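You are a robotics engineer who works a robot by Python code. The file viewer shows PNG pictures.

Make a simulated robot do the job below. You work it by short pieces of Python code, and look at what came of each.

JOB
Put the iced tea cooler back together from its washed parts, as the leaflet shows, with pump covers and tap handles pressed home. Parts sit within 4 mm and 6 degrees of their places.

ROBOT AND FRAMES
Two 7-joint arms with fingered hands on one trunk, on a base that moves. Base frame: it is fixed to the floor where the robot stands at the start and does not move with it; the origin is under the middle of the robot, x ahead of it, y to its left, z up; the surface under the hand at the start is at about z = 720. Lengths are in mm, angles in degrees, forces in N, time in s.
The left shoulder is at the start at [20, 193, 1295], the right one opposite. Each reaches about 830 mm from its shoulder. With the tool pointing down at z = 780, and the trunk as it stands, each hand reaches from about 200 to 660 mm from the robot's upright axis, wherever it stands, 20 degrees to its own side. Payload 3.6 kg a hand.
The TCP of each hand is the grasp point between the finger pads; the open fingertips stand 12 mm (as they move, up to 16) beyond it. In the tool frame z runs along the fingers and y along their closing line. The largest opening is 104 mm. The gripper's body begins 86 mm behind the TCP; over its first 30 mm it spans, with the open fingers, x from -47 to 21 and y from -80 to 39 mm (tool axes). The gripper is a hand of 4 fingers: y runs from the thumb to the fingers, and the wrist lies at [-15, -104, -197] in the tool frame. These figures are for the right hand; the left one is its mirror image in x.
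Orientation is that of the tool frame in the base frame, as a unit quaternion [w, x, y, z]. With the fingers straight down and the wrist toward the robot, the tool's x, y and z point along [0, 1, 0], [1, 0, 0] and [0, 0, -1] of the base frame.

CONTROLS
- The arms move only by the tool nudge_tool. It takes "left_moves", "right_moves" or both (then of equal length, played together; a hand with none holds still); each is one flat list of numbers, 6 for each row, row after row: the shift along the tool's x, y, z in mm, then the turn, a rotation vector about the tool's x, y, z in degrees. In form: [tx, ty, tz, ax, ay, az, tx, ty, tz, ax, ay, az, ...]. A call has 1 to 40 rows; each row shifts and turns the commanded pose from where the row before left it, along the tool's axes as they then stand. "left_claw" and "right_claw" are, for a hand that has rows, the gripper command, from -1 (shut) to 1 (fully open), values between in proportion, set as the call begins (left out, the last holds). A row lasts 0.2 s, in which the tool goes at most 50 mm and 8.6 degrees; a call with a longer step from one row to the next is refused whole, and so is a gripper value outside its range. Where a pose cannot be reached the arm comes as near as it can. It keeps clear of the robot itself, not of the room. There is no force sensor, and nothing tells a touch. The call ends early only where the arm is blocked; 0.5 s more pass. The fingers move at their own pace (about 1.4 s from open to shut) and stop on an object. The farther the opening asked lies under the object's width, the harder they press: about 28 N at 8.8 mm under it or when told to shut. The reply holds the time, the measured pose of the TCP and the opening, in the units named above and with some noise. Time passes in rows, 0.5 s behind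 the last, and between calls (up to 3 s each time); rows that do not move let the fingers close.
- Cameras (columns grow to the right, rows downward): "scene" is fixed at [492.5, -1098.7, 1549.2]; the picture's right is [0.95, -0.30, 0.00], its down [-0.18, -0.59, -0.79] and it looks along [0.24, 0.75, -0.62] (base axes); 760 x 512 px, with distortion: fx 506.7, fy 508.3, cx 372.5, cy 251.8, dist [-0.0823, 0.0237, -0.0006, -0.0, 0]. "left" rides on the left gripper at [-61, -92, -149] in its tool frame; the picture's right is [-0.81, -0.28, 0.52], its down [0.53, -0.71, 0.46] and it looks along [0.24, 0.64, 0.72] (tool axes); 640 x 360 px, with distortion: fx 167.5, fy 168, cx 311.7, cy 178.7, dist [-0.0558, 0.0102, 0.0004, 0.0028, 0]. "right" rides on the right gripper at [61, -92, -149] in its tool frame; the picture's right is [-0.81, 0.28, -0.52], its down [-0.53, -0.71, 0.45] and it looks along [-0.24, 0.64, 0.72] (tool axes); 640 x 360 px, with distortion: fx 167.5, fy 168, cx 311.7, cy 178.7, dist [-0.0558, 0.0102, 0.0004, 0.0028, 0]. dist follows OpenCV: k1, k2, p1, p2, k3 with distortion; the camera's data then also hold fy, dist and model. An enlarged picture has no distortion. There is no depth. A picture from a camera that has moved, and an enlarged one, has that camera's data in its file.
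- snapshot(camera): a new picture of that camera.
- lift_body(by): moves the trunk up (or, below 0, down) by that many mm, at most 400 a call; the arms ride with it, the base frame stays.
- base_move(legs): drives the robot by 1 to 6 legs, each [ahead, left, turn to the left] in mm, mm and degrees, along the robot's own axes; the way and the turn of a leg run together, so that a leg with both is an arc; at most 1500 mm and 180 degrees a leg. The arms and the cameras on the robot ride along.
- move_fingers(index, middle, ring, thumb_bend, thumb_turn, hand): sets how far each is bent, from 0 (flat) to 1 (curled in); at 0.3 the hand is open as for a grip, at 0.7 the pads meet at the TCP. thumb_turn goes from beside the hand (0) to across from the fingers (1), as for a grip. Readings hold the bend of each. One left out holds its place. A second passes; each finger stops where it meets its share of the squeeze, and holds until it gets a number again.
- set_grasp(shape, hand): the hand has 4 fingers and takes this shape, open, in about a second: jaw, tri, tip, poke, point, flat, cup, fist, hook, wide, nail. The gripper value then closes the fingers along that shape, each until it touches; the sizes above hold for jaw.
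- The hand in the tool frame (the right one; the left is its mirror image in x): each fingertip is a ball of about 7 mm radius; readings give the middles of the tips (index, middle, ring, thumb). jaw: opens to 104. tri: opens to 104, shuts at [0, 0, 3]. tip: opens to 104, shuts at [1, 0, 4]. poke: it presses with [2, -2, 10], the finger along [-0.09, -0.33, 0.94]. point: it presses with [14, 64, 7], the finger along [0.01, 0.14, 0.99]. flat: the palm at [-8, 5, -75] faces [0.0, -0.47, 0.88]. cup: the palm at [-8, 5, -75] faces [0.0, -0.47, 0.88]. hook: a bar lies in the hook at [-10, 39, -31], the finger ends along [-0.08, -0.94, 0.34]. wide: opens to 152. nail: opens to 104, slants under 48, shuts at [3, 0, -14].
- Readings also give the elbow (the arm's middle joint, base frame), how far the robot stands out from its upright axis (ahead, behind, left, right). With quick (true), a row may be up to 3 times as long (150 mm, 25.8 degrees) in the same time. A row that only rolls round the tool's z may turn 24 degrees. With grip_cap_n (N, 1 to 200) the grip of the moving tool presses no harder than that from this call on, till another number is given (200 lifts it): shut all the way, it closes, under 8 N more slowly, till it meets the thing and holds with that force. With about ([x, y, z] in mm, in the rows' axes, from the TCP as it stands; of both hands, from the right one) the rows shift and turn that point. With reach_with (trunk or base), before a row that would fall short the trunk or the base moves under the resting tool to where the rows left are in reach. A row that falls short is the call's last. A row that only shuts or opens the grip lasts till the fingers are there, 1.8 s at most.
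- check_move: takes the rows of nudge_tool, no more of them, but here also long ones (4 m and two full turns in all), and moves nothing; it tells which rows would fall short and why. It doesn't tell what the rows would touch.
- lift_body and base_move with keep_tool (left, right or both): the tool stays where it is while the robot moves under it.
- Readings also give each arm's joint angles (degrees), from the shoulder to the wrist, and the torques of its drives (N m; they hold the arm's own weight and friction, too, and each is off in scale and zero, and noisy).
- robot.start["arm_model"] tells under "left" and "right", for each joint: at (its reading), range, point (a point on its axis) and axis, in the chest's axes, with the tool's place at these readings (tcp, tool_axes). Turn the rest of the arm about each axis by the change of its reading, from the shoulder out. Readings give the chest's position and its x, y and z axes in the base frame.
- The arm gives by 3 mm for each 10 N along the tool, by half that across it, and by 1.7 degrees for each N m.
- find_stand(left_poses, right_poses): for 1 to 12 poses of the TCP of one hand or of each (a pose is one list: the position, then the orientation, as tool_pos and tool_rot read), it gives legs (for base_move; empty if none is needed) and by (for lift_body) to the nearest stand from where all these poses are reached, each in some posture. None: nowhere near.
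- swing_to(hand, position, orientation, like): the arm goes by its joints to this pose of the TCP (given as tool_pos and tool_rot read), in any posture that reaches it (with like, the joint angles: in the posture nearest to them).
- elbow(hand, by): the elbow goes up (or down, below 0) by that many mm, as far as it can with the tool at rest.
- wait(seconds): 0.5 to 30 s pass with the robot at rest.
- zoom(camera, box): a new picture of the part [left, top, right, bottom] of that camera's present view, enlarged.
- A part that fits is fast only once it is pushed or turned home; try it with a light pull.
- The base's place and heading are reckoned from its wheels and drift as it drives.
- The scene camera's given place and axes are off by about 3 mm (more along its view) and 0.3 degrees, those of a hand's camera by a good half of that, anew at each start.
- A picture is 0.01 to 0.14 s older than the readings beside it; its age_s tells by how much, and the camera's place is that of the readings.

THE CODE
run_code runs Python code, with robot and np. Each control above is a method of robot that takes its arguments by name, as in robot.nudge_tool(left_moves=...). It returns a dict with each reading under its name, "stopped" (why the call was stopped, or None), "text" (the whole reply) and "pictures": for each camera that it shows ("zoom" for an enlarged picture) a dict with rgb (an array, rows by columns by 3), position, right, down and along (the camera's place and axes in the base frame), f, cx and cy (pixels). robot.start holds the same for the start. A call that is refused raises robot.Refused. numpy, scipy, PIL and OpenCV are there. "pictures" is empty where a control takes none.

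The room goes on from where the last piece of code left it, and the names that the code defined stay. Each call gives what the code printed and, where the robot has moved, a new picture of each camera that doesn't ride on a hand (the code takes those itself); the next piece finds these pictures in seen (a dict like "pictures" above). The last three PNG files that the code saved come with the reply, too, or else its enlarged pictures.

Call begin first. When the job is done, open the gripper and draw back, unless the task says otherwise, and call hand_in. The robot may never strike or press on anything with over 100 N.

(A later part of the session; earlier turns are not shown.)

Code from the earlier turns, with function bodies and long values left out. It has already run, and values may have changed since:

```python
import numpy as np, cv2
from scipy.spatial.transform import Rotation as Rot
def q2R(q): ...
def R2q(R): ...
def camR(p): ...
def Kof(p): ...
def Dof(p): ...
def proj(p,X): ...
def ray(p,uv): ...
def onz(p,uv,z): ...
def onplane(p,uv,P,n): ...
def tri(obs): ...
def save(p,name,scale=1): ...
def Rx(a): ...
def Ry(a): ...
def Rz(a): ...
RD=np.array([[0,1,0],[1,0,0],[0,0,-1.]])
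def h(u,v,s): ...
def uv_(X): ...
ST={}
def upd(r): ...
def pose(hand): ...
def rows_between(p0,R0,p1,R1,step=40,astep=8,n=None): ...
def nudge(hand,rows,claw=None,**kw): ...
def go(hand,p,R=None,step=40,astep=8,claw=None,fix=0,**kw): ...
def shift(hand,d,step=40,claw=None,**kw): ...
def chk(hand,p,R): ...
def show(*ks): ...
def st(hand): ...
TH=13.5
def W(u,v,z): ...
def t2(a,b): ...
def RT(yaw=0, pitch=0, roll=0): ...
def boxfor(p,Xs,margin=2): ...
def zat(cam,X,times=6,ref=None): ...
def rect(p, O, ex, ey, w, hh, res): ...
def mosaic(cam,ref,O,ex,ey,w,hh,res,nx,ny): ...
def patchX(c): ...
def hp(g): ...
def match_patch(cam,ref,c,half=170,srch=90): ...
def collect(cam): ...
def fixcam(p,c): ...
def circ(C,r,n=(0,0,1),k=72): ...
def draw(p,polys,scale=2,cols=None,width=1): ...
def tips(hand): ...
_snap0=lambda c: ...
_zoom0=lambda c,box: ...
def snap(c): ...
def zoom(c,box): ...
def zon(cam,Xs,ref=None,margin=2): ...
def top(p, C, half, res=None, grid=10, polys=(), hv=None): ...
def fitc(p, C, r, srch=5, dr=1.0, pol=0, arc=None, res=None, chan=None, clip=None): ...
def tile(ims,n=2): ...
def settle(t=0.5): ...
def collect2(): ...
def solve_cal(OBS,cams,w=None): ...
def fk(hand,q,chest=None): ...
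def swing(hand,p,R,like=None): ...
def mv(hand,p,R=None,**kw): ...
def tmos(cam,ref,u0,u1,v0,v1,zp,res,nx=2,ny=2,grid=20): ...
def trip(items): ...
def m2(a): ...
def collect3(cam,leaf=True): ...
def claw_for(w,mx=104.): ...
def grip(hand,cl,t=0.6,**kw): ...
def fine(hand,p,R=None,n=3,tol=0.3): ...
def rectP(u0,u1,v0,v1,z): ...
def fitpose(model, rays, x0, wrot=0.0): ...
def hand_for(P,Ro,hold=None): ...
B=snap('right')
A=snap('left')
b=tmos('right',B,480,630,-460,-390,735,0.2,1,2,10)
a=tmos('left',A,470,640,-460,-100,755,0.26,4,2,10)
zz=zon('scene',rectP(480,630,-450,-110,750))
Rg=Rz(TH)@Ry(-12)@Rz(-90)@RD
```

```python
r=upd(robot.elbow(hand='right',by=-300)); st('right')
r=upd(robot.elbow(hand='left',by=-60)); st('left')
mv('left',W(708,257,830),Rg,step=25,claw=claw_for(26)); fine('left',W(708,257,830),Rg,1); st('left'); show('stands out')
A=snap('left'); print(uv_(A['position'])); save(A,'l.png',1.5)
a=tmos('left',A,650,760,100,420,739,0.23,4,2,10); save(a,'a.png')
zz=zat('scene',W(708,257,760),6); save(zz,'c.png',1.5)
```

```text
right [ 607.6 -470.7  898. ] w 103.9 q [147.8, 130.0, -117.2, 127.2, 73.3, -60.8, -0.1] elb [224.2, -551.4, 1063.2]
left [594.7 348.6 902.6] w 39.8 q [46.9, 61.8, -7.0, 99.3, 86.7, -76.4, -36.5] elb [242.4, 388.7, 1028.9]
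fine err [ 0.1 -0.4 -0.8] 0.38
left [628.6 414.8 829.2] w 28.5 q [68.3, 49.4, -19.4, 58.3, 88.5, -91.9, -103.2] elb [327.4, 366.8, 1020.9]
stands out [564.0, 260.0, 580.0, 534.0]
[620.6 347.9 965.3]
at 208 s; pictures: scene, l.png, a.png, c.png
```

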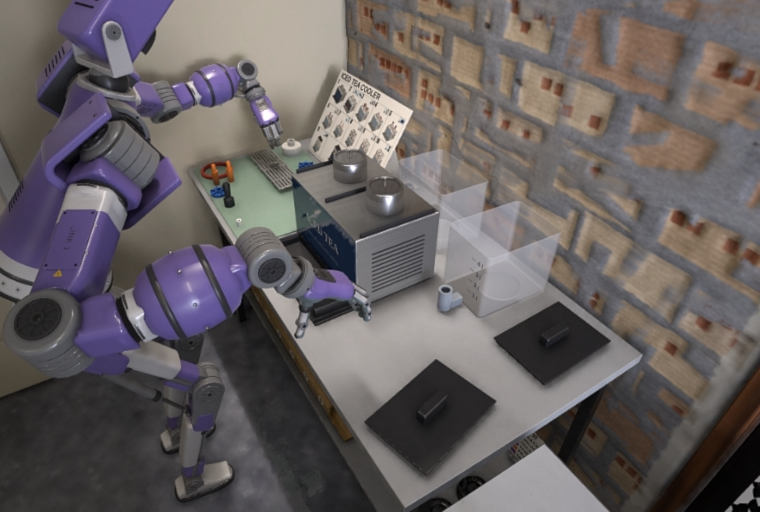

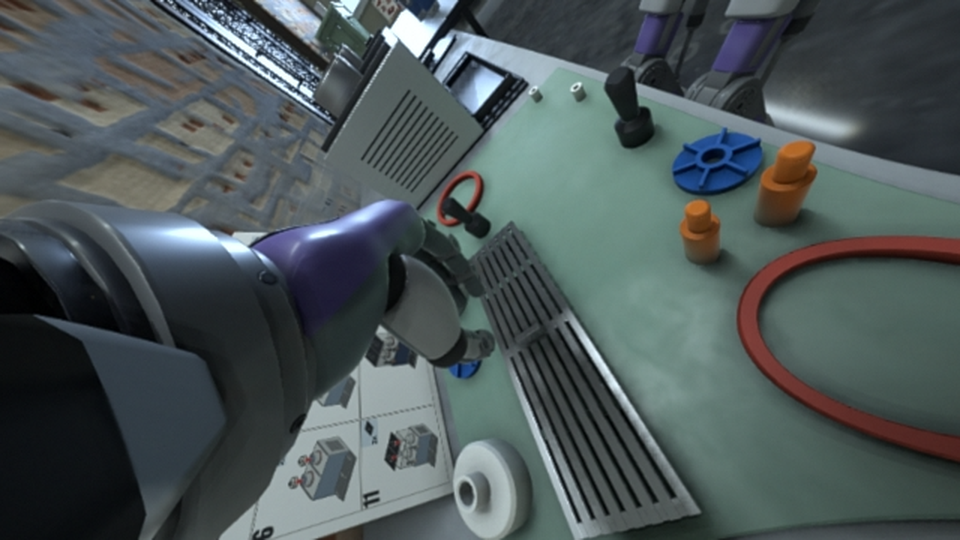

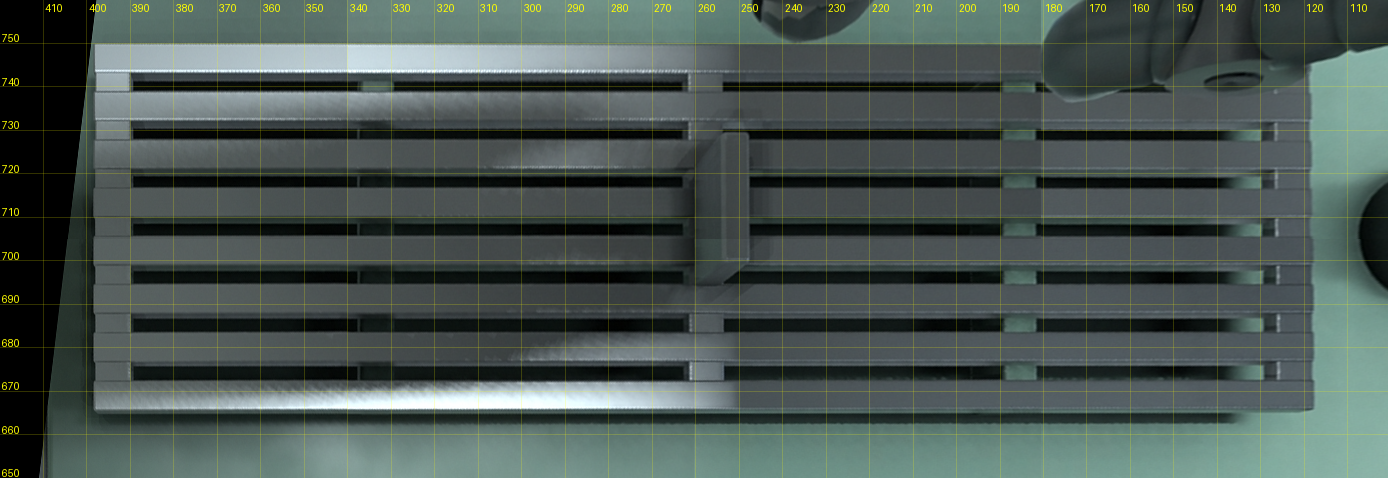

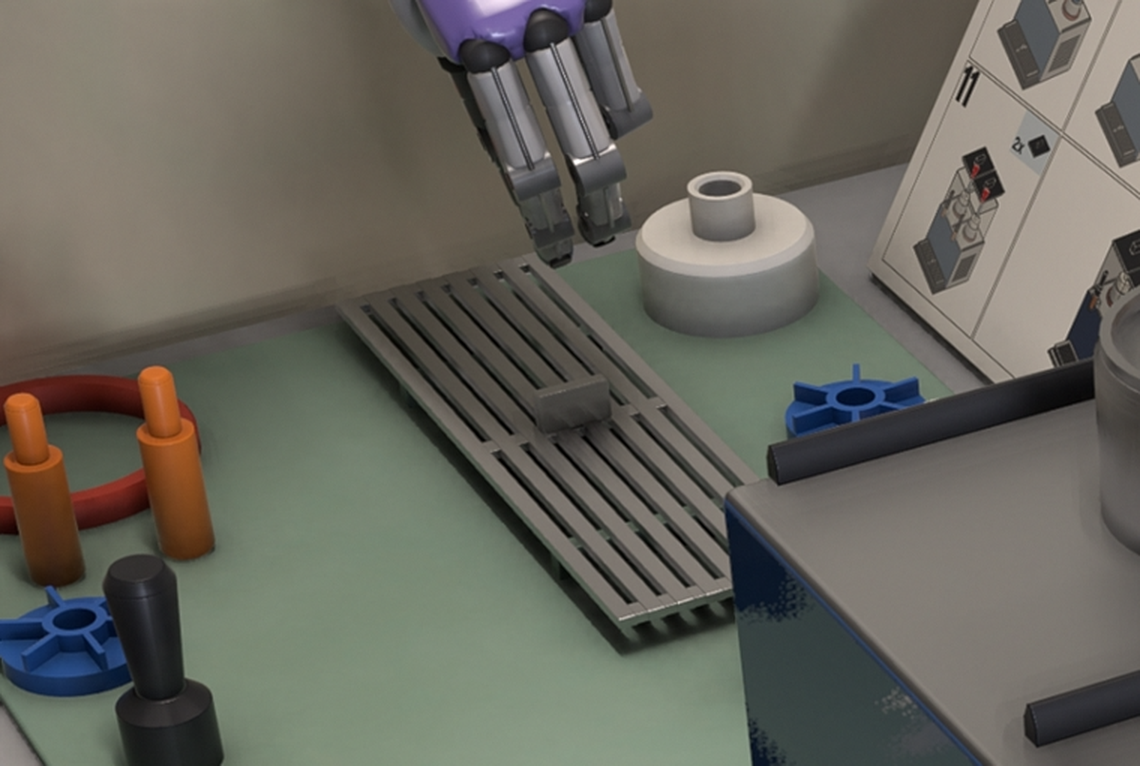

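```python
mv('left',W(707.5,258,770),Rg,step=15); fine('left',W(707.5,258,770),Rg,1); mv('left',W(707.5,258,753),Rg,step=4); print(uv_(pose('left')[0]),ST['stands out'])
fine('left',W(707.5,258,752.6),Rg,1,0.6)
grip('left',-1,1.0,grip_cap_n=15); Pg=pose('left')
shift('left',[0,0,15],step=4); settle(); print(ST['left_fingertips'])
A=snap('left'); a=tmos('left',A,650,760,100,420,739+pose('left')[0][2]-Pg[0][2],0.23,4,2,10); save(a,'a.png'); print(pose('left')[0][2]-Pg[0][2])
zz=zat('scene',W(708,257,760),6); save(zz,'c.png',1.5)
```

```text
go: off by [-0.7  0.1  1.8] 0.3 deg
fine err [-0.8 -1.1 -1. ] 0.38
go: off by [0.6 0.8 2. ] 0.6 deg
[708.2 258.6 755. ] [565.0, 260.0, 577.0, 534.0]
fine err [0.  0.6 3.8] 0.66
grip 3.8 [[-7.5, 4.6, 3.7], [9.4, 3.5, 2.7], [24.2, -6.7, -62.8], [0.9, -12.1, 2.1]]
[[-8.4, 4.7, 4.3], [10.0, 3.1, 3.4], [24.6, -3.5, -66.1], [-0.2, -11.5, 3.0]]
10.299999999999955
at 216 s; pictures: scene, a.png, c.png
```

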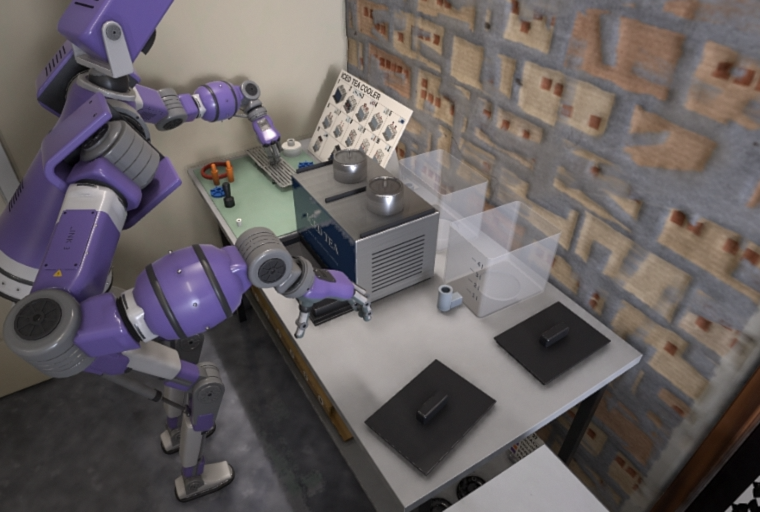

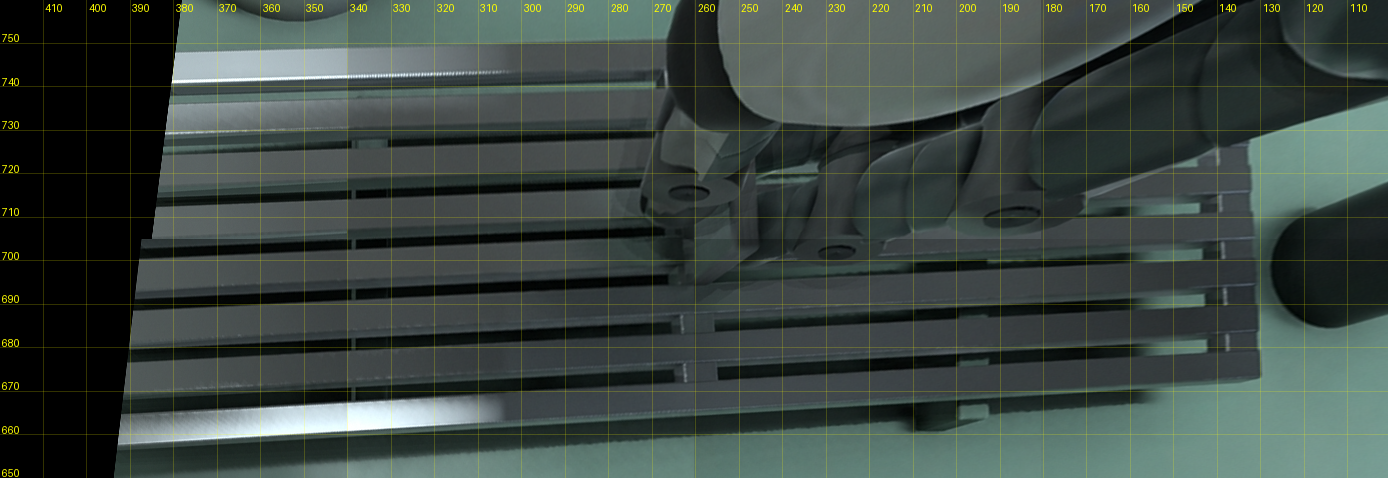

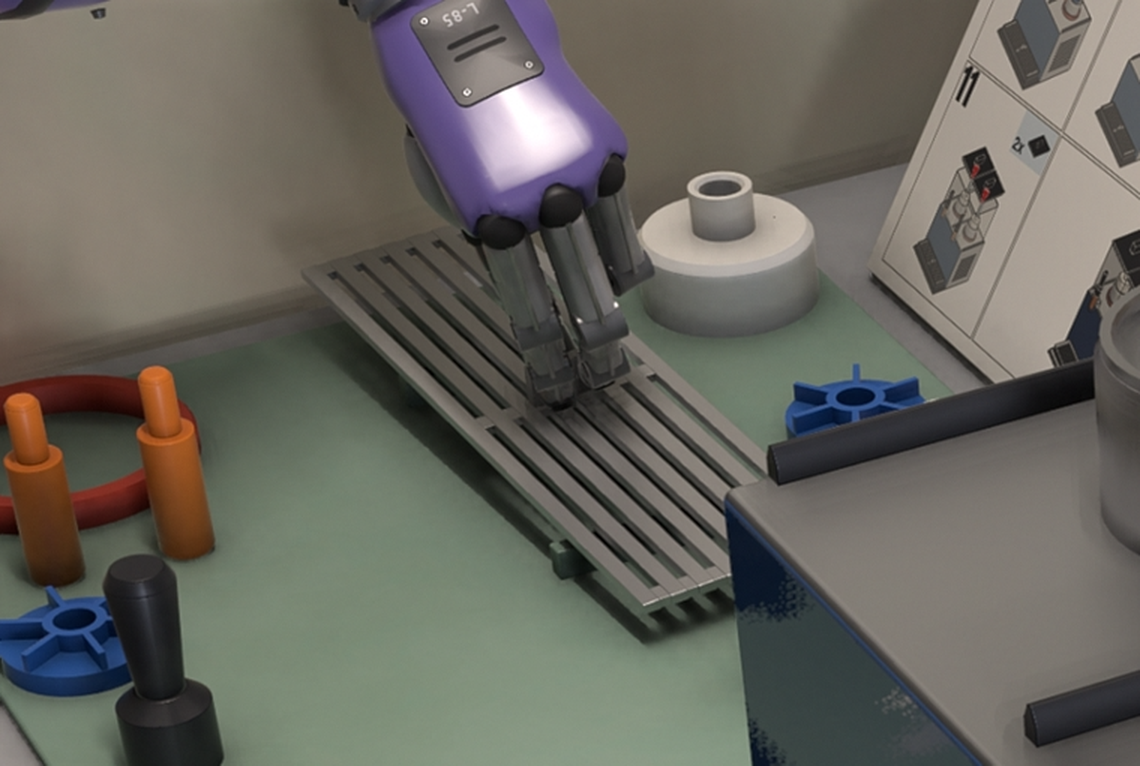

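```python
mv('left',W(700,250,865),step=12); print(ST['left_fingertips'])
mv('left',W(560,120,865),step=20); st('left')
print(chk('left',W(550,-282,850),Rg)[:300])
A=snap('left'); save(A,'l.png',1.5)
zz=zon('scene',rectP(500,620,-40,280,850)); save(zz,'c.png',1.5)
```

```text
[[-7.4, 4.1, 3.5], [6.8, 3.6, 3.5], [24.6, -3.5, -66.1], [-0.2, -11.5, 3.0]]
go: off by [ 2.7 -2.2 -0.3] 0.3 deg
left [519.2 245.2 864.7] w 2.4 q [24.4, 63.7, 0.6, 120.5, 93.6, -73.1, -68.5] elb [183.4, 382.6, 1021.4]
every row is in reach
left fingertips at the last pose, as now bent (base frame): [[592.0, -150.0, 845.0], [613.0, -143.0, 850.0], [609.0, -138.0, 920.0], [599.0, -132.0, 848.0]]
at 221 s; pictures: scene, l.png, c.png
```

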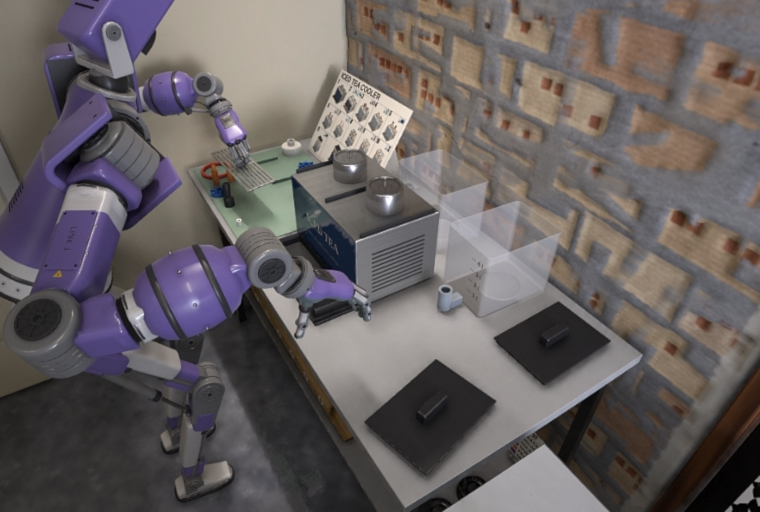

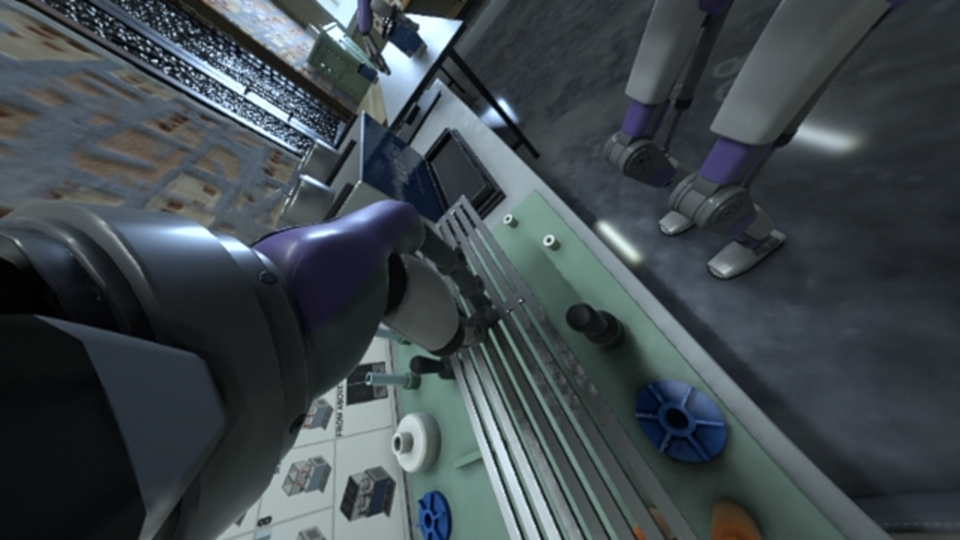

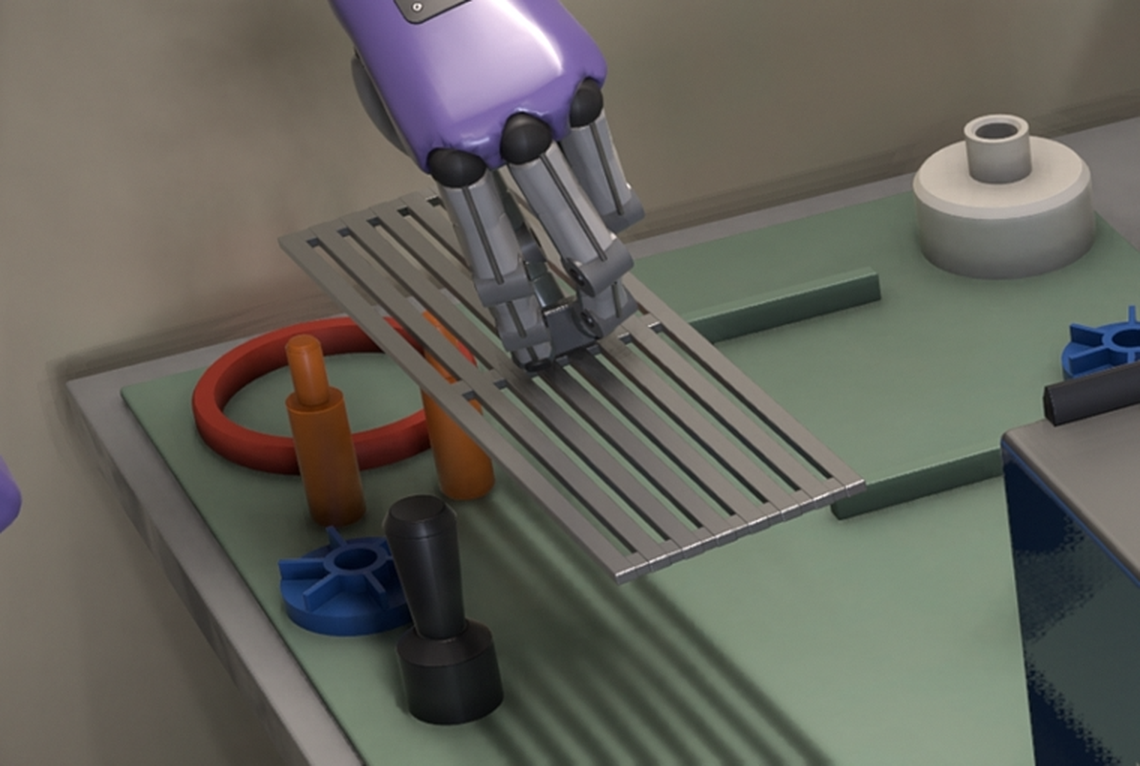

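```python
print(ST['left_fingertips'],ST['left_bend'])
def rr(p,uv,s=1): 
    o,d=ray(p,h(*uv,s)); return (o,o+d*100)
model=[(-42,140,0),(-42,-140,0),(42,-140,0),(42,140,0),(-42,-140,0),(-42,0,0)]
rays=[rr(zz,(279,239),1.5),rr(zz,(617,573),1.5),rr(zz,(866,480),1.5),rr(zz,(416,192),1.5),rr(A,(465,195),1.5),rr(A,(525,297),1.5)]
xg,e=fitpose(model,rays,[560,120,850,0,0,0]); print(xg,e,uv_(pose('left')[0]))
```

```text
[[-8.2, 4.2, 3.3], [13.0, 1.8, 2.5], [24.6, -3.5, -66.1], [2.5, -11.7, 2.9]] [0.71, 0.71, 1.0, 0.67, 1.0]
[556.6 129.1 848.2  -1.    1.4   7.5] 16.727861352165373 [562.1 117.2 864.7]
at 221 s; pictures: none, as the robot has not moved
```

```python
del model[3],rays[3]
xg,e=fitpose(model,rays,[560,120,850,0,0,0]); print(xg,e,uv_(pose('left')[0]))
p,R=pose('left'); Ro=Rz(TH)@Rot.from_rotvec(np.radians(xg[3:])).as_matrix()
print([Ro.T@(t-W(*xg[:3])) for t in tips('left')])
```

```text
[563.4 125.1 850.8  -0.8  -3.6   3.8] 3.0238991381563096 [562.1 117.2 864.7]
[array([ -8.9, -11.6,   9.3]), array([ 12.1, -10.8,  13.3]), array([13.5, -6.4, 83. ]), array([ 2.8,  3.5, 11.5])]
at 221 s; pictures: none, as the robot has not moved
```

```python
HOLD=(R.T@(W(*xg[:3])-p),R.T@Ro)
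def path(hand,pts,**kw):
    p0,R0=pose(hand); rows=[]
    for p1,R1,s in pts:
        rows+=rows_between(p0,R0,np.array(p1),R1,s,4); p0,R0=np.array(p1),R1
    c=robot.check_move(**{hand+'_moves':rows})['text']
    if not c.startswith('every'): raise RuntimeError(c[:400])
    return nudge(hand,rows,**kw)
Ro1=Rz(TH)@Ry(-2)
a1=hand_for(W(550,100,850),Ro1); a2=hand_for(W(548,20,845),Ro1); a3=hand_for(W(548,-250,795),Ro1); a4=hand_for(W(555,-282.5,780),Ro1)
path('left',[(*a1,14),(*a2,28),(*a3,35),(*a4,13)]); st('left'); print(ST['left_fingertips'])
A=snap('left'); save(A,'l.png',1.5)
zz=zon('scene',rectP(500,630,-440,-130,770)); save(zz,'c.png',1.5)
```

```text
left [ 605.  -150.6  793.4] w 1.2 q [56.9, 5.4, -55.8, 104.7, 37.9, -78.0, -31.6] elb [386.4, 150.3, 897.1]
[[-7.4, 3.8, 3.9], [8.8, 4.4, 4.9], [24.6, -3.5, -66.1], [1.6, -12.2, 2.6]]
at 225 s; pictures: scene, l.png, c.png
```

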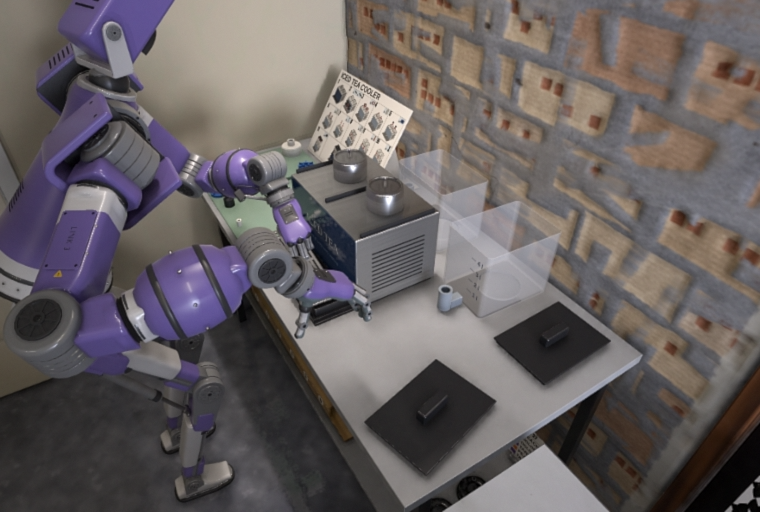

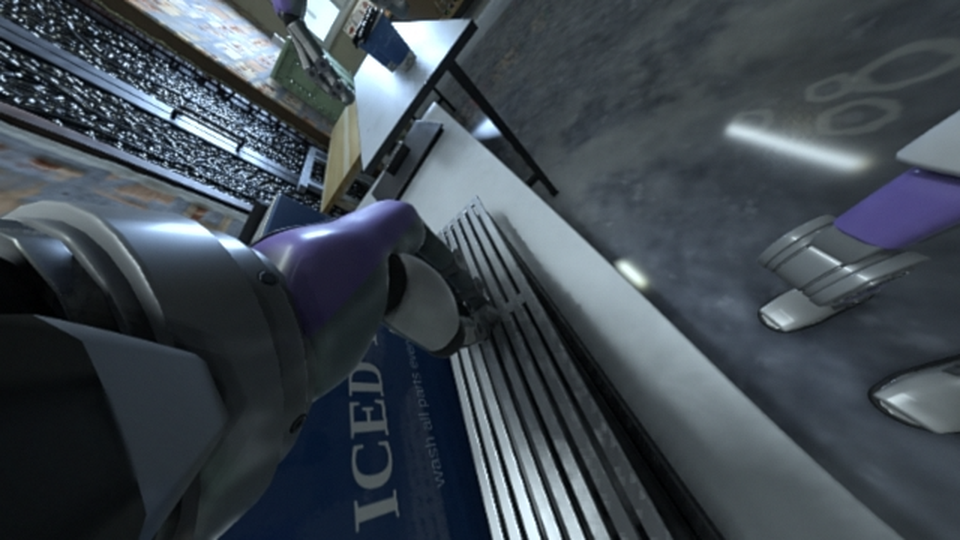

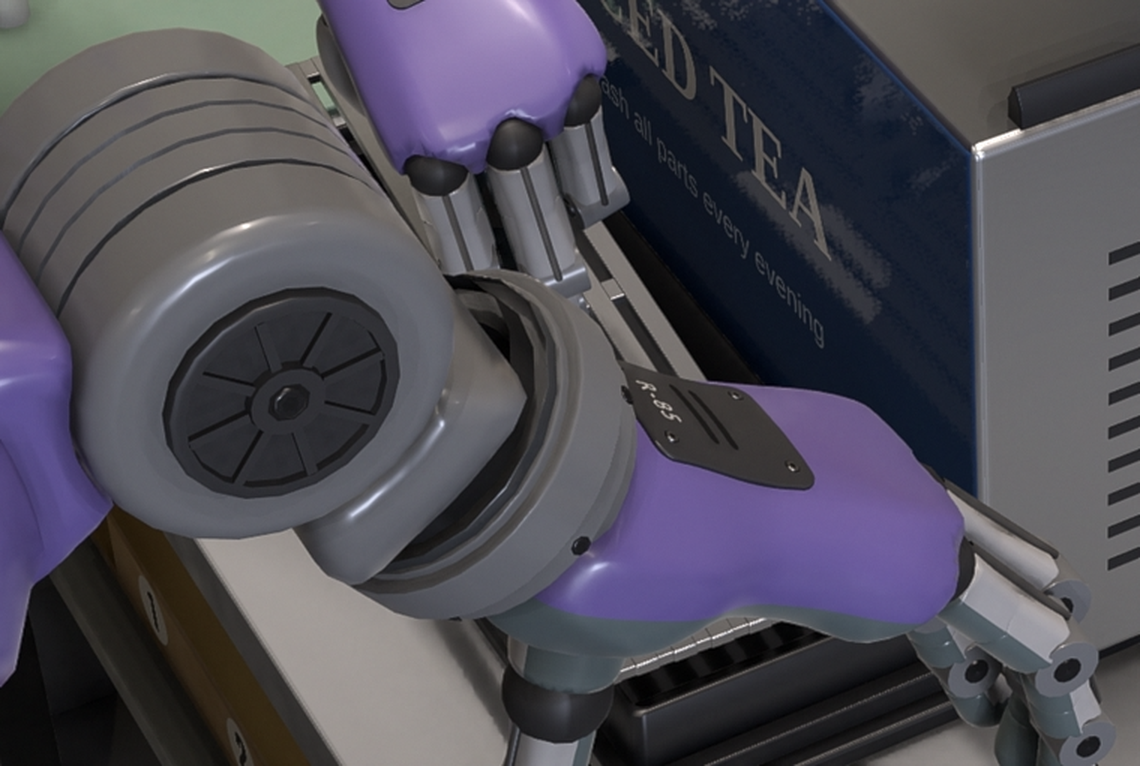

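```python
mv('right',W(620,-530,960),RT(0)); settle(); st('right'); print(ST['left_fingertips'])
B=snap('right'); print(uv_(B['position'])); save(B,'r.png',1.5)
a=tmos('right',B,490,640,-450,-110,780,0.25,4,2,10); save(a,'a.png')
zz=zon('scene',rectP(500,630,-440,-130,770)); save(zz,'c.png',1.5); A=snap('left')
```

```text
right [ 727.2 -370.5  960.6] w 103.9 q [145.9, 94.8, -117.1, 121.4, 70.0, -59.0, 31.3] elb [389.2, -576.0, 1150.2]
[[-7.4, 3.8, 3.9], [8.8, 4.4, 4.9], [24.6, -3.5, -66.1], [1.6, -12.2, 2.6]]
[ 528.2 -470.2 1112.4]
at 227 s; pictures: scene, r.png, a.png, c.png
```

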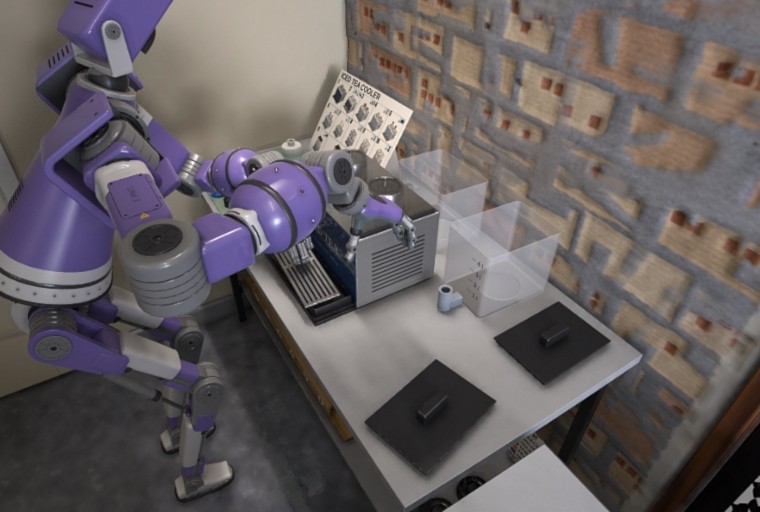

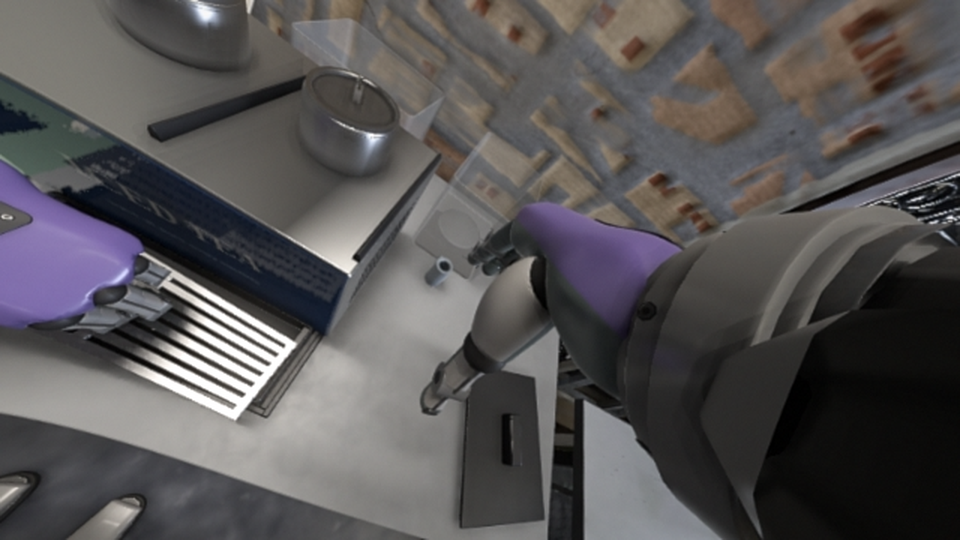

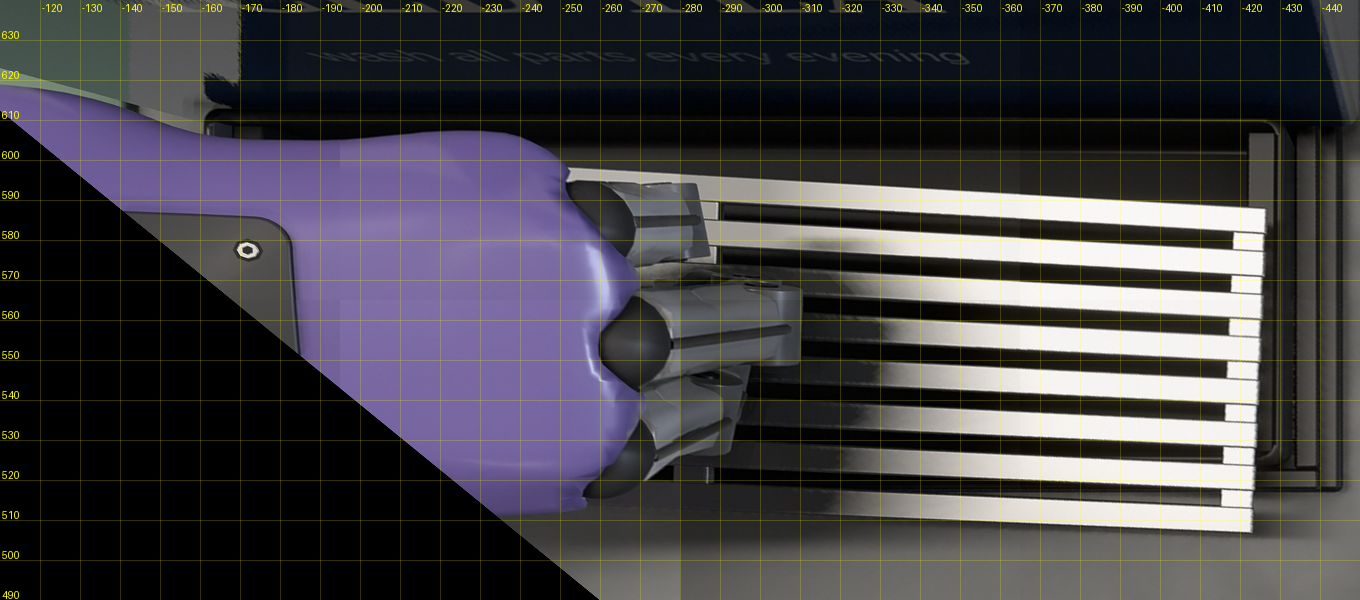

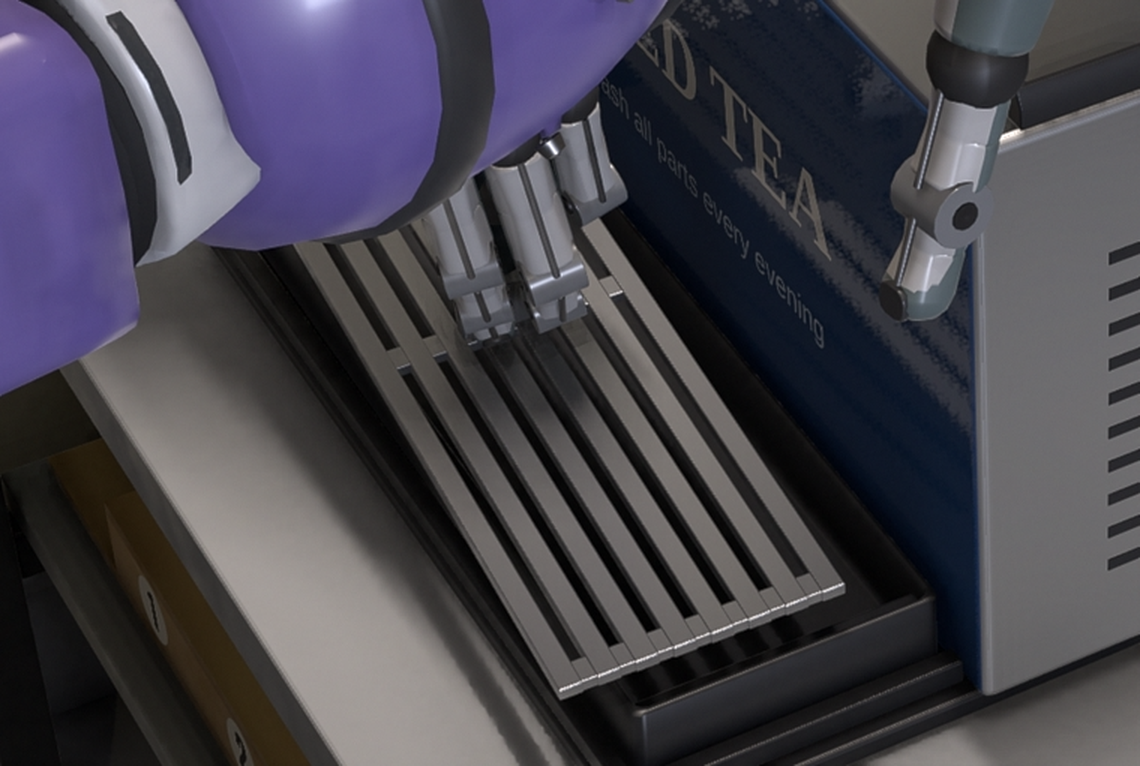

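```python
o=B['position']
model=[(-42,-140,0),(42,-140,0),(33.3,-4,0),(-33.3,-4,0)]*2
rays=[(o,W(507,-423,780)),(o,W(587.7,-426.3,780)),(o,W(587.2,-289.5,780)),(o,W(521.5,-288.3,780)),rr(zz,(561,692),1.5),rr(zz,(845,585),1.5),rr(zz,(617,291),1.5),rr(zz,(404,369),1.5)]
for i in range(4): X,e=trip([rays[i],rays[i+4]]); print(uv_(X),e)
print('tray FR',[ (uv_(X),e) for X,e in [trip([(o,W(523.5,-431,780)),rr(zz,(640,713),1.5)])]])
print('tray BR',[ (uv_(X),e) for X,e in [trip([(o,W(610.5,-430.5,780)),rr(zz,(938,597),1.5)])]])
print(uv_(o+(W(523.5,-431,780)-o)*(755-o[2])/(780-o[2])),uv_(o+(W(610.5,-430.5,780)-o)*(755-o[2])/(780-o[2])))
xg,e=fitpose(model,rays,[555,-282,780,0,0,0]); print(xg,e,uv_(pose('left')[0]))
xg2,e=fitpose(model[:4],rays[:4],[555,-282,780,0,0,0]); print(xg2,e)
a=tmos('left',A,490,640,-450,-110,780,0.25,4,2,10); save(a,'a.png'); print(uv_(A['position']))
```

```text
[ 506.7 -422.   772. ] [0.23, 0.23]
[ 589.4 -425.7  774. ] [0.66, 0.66]
[ 586.  -293.2  786.9] [0.0, 0.0]
[ 521.  -288.8  781.7] [0.61, 0.61]
tray FR [(array([ 524.4, -429.4,  761.5]), [1.23, 1.23])]
tray BR [(array([ 616.5, -428.1,  758.4]), [0.68, 0.68])]
[ 523.1 -428.   755. ] [ 616.7 -427.5  755. ]
[ 554.4 -284.6  781.9    3.5   -2.2   -2.7] 1.3703766215903386 [ 553.9 -288.8  794.1]
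[ 554.5 -283.3  777.3    4.5   -3.8   -2.9] 0.21848180961684704
[ 474.5 -192.5  932.3]
at 227 s; pictures: a.png
```

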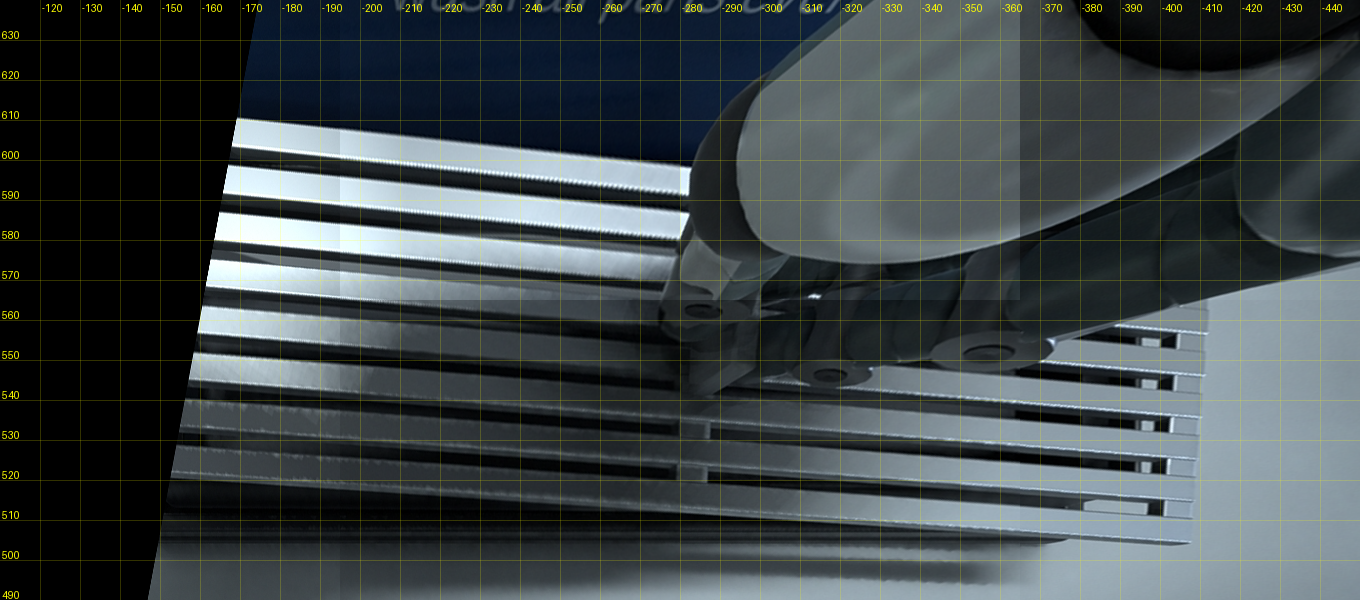

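```python
oa=A['position']
xg,e=fitpose(model[:4]+[(-42,-140,0),(-33.3,-4,0)],rays[:4]+[(oa,W(503.8,-408,780)),(oa,W(521.3,-287,780))],[555,-282,780,0,0,0]); print(xg,e)
p,R=pose('left'); Ro=Rz(TH)@Rot.from_rotvec(np.radians(xg[3:])).as_matrix(); HOLD=(R.T@(W(*xg[:3])-p),R.T@Ro)
a1=hand_for(W(560,-282,778),Rz(TH)@Ry(-1)); a2=hand_for(W(569,-282,767),Rz(TH)@Ry(-1))
path('left',[(*a1,3),(*a2,3)]); fine('left',*a2,1); print(ST['left_fingertips'])
B=snap('right'); a=tmos('right',B,490,640,-450,-110,767,0.25,4,2,10); A=snap('left'); b=tmos('left',A,490,640,-450,-110,767,0.25,4,2,10); save(np.vstack([a,b]),'a.png')
zz=zon('scene',rectP(500,630,-440,-130,770)); save(zz,'c.png',1.5)
```

```text
[ 554.5 -284.4  780.1    3.8   -0.9   -2.7] 0.7675240768073053
fine err [-0.4 -0.2  0.3] 0.38
[[-7.4, 3.8, 3.9], [8.5, 2.9, 3.8], [24.6, -3.5, -66.1], [1.6, -12.2, 2.6]]
at 229 s; pictures: scene, a.png, c.png
```

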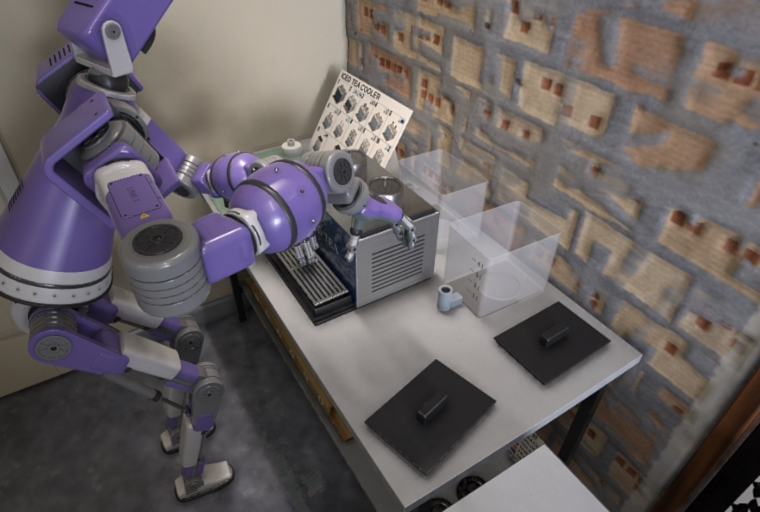

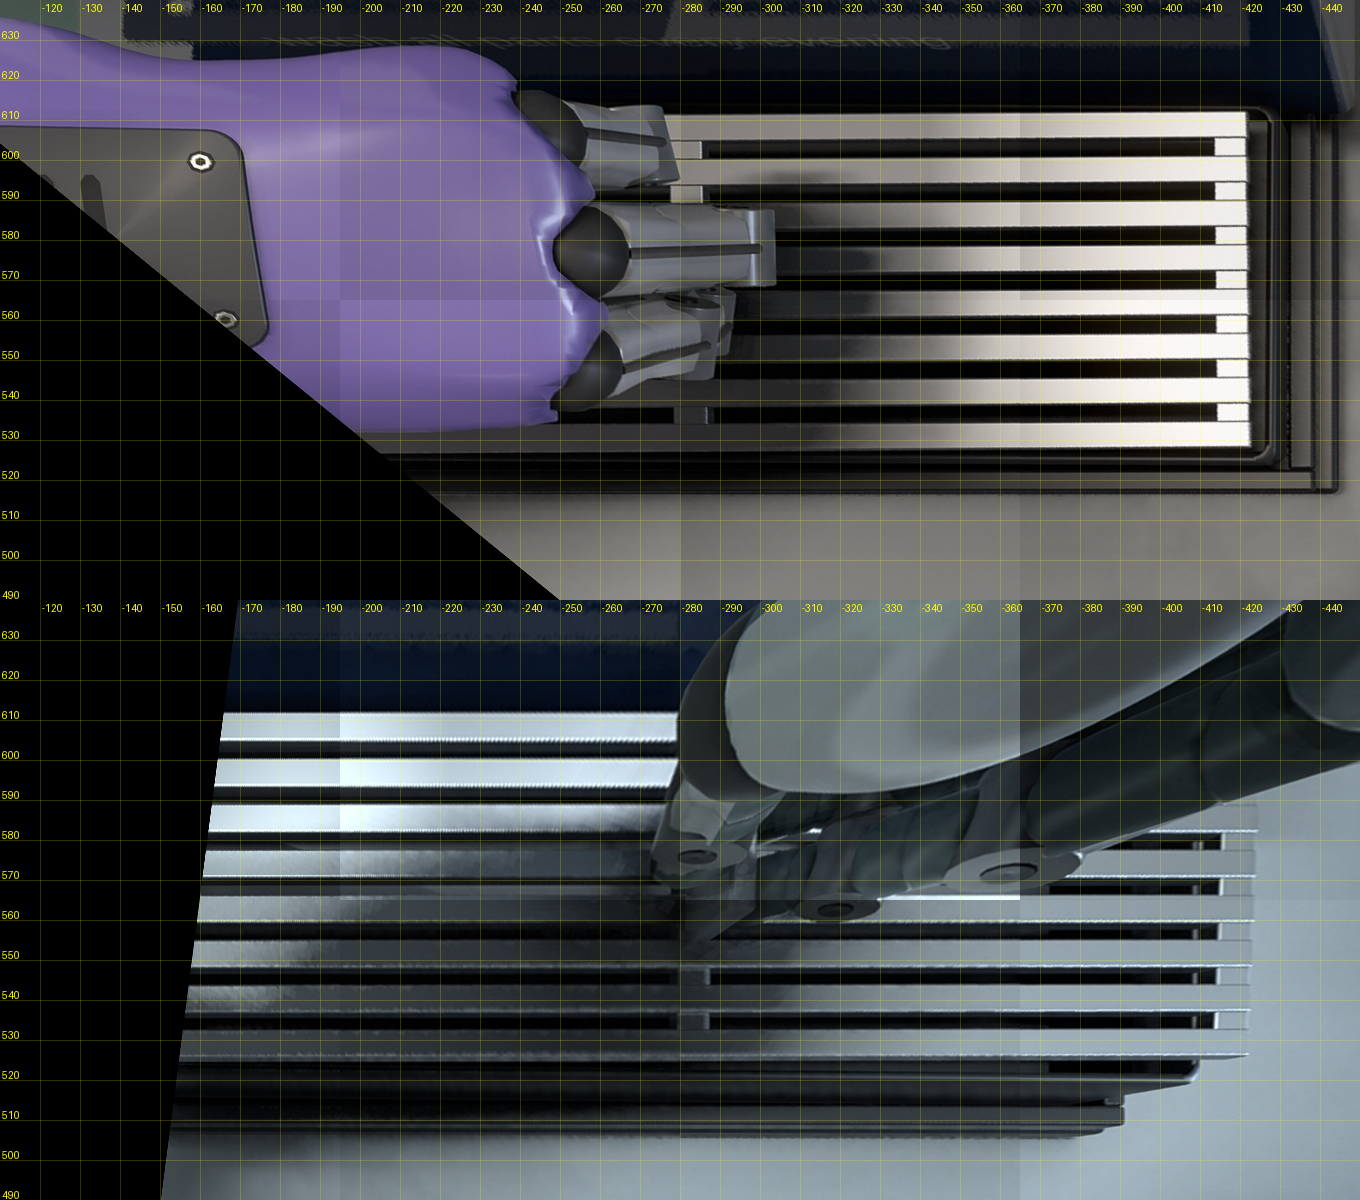

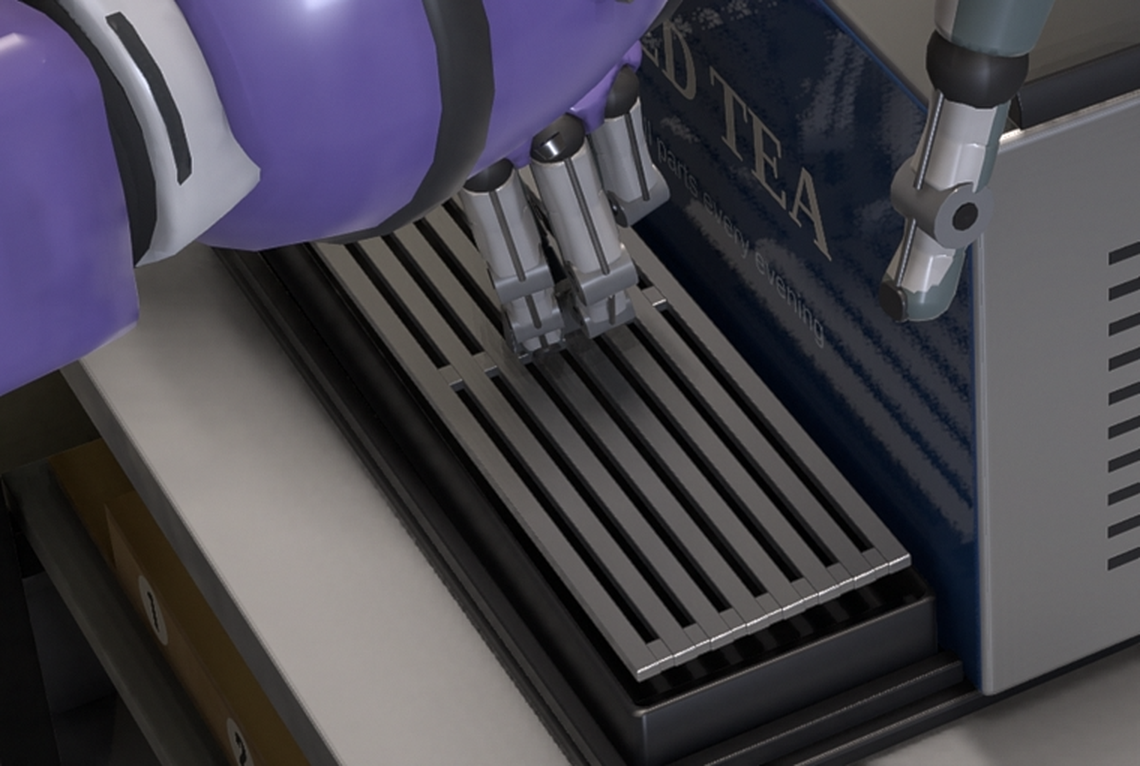

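```python
p,R=pose('left')
nudge('left',rows_between(p,R,p+np.array([0,0,-13]),Rz(-0.3)@R,2.5)); print(uv_(pose('left')[0]-p))
B=snap('right'); a=tmos('right',B,490,640,-450,-110,755,0.25,4,2,10)
grip('left',claw_for(26),0.5)
shift('left',W(-15,0,70),step=15)
B=snap('right'); b=tmos('right',B,490,640,-450,-110,755,0.25,4,2,10); save(np.vstack([a,b]),'a.png')
zz=zon('scene',rectP(500,630,-440,-130,770)); save(zz,'c.png',1.5)
```

```text
[ -1.1  -1.8 -10.4]
grip 27.1 [[-9.3, 20.0, 3.8], [9.2, 19.3, 4.4], [25.2, -7.1, -55.0], [-0.3, -21.2, 2.9]]
at 234 s; pictures: scene, a.png, c.png
```

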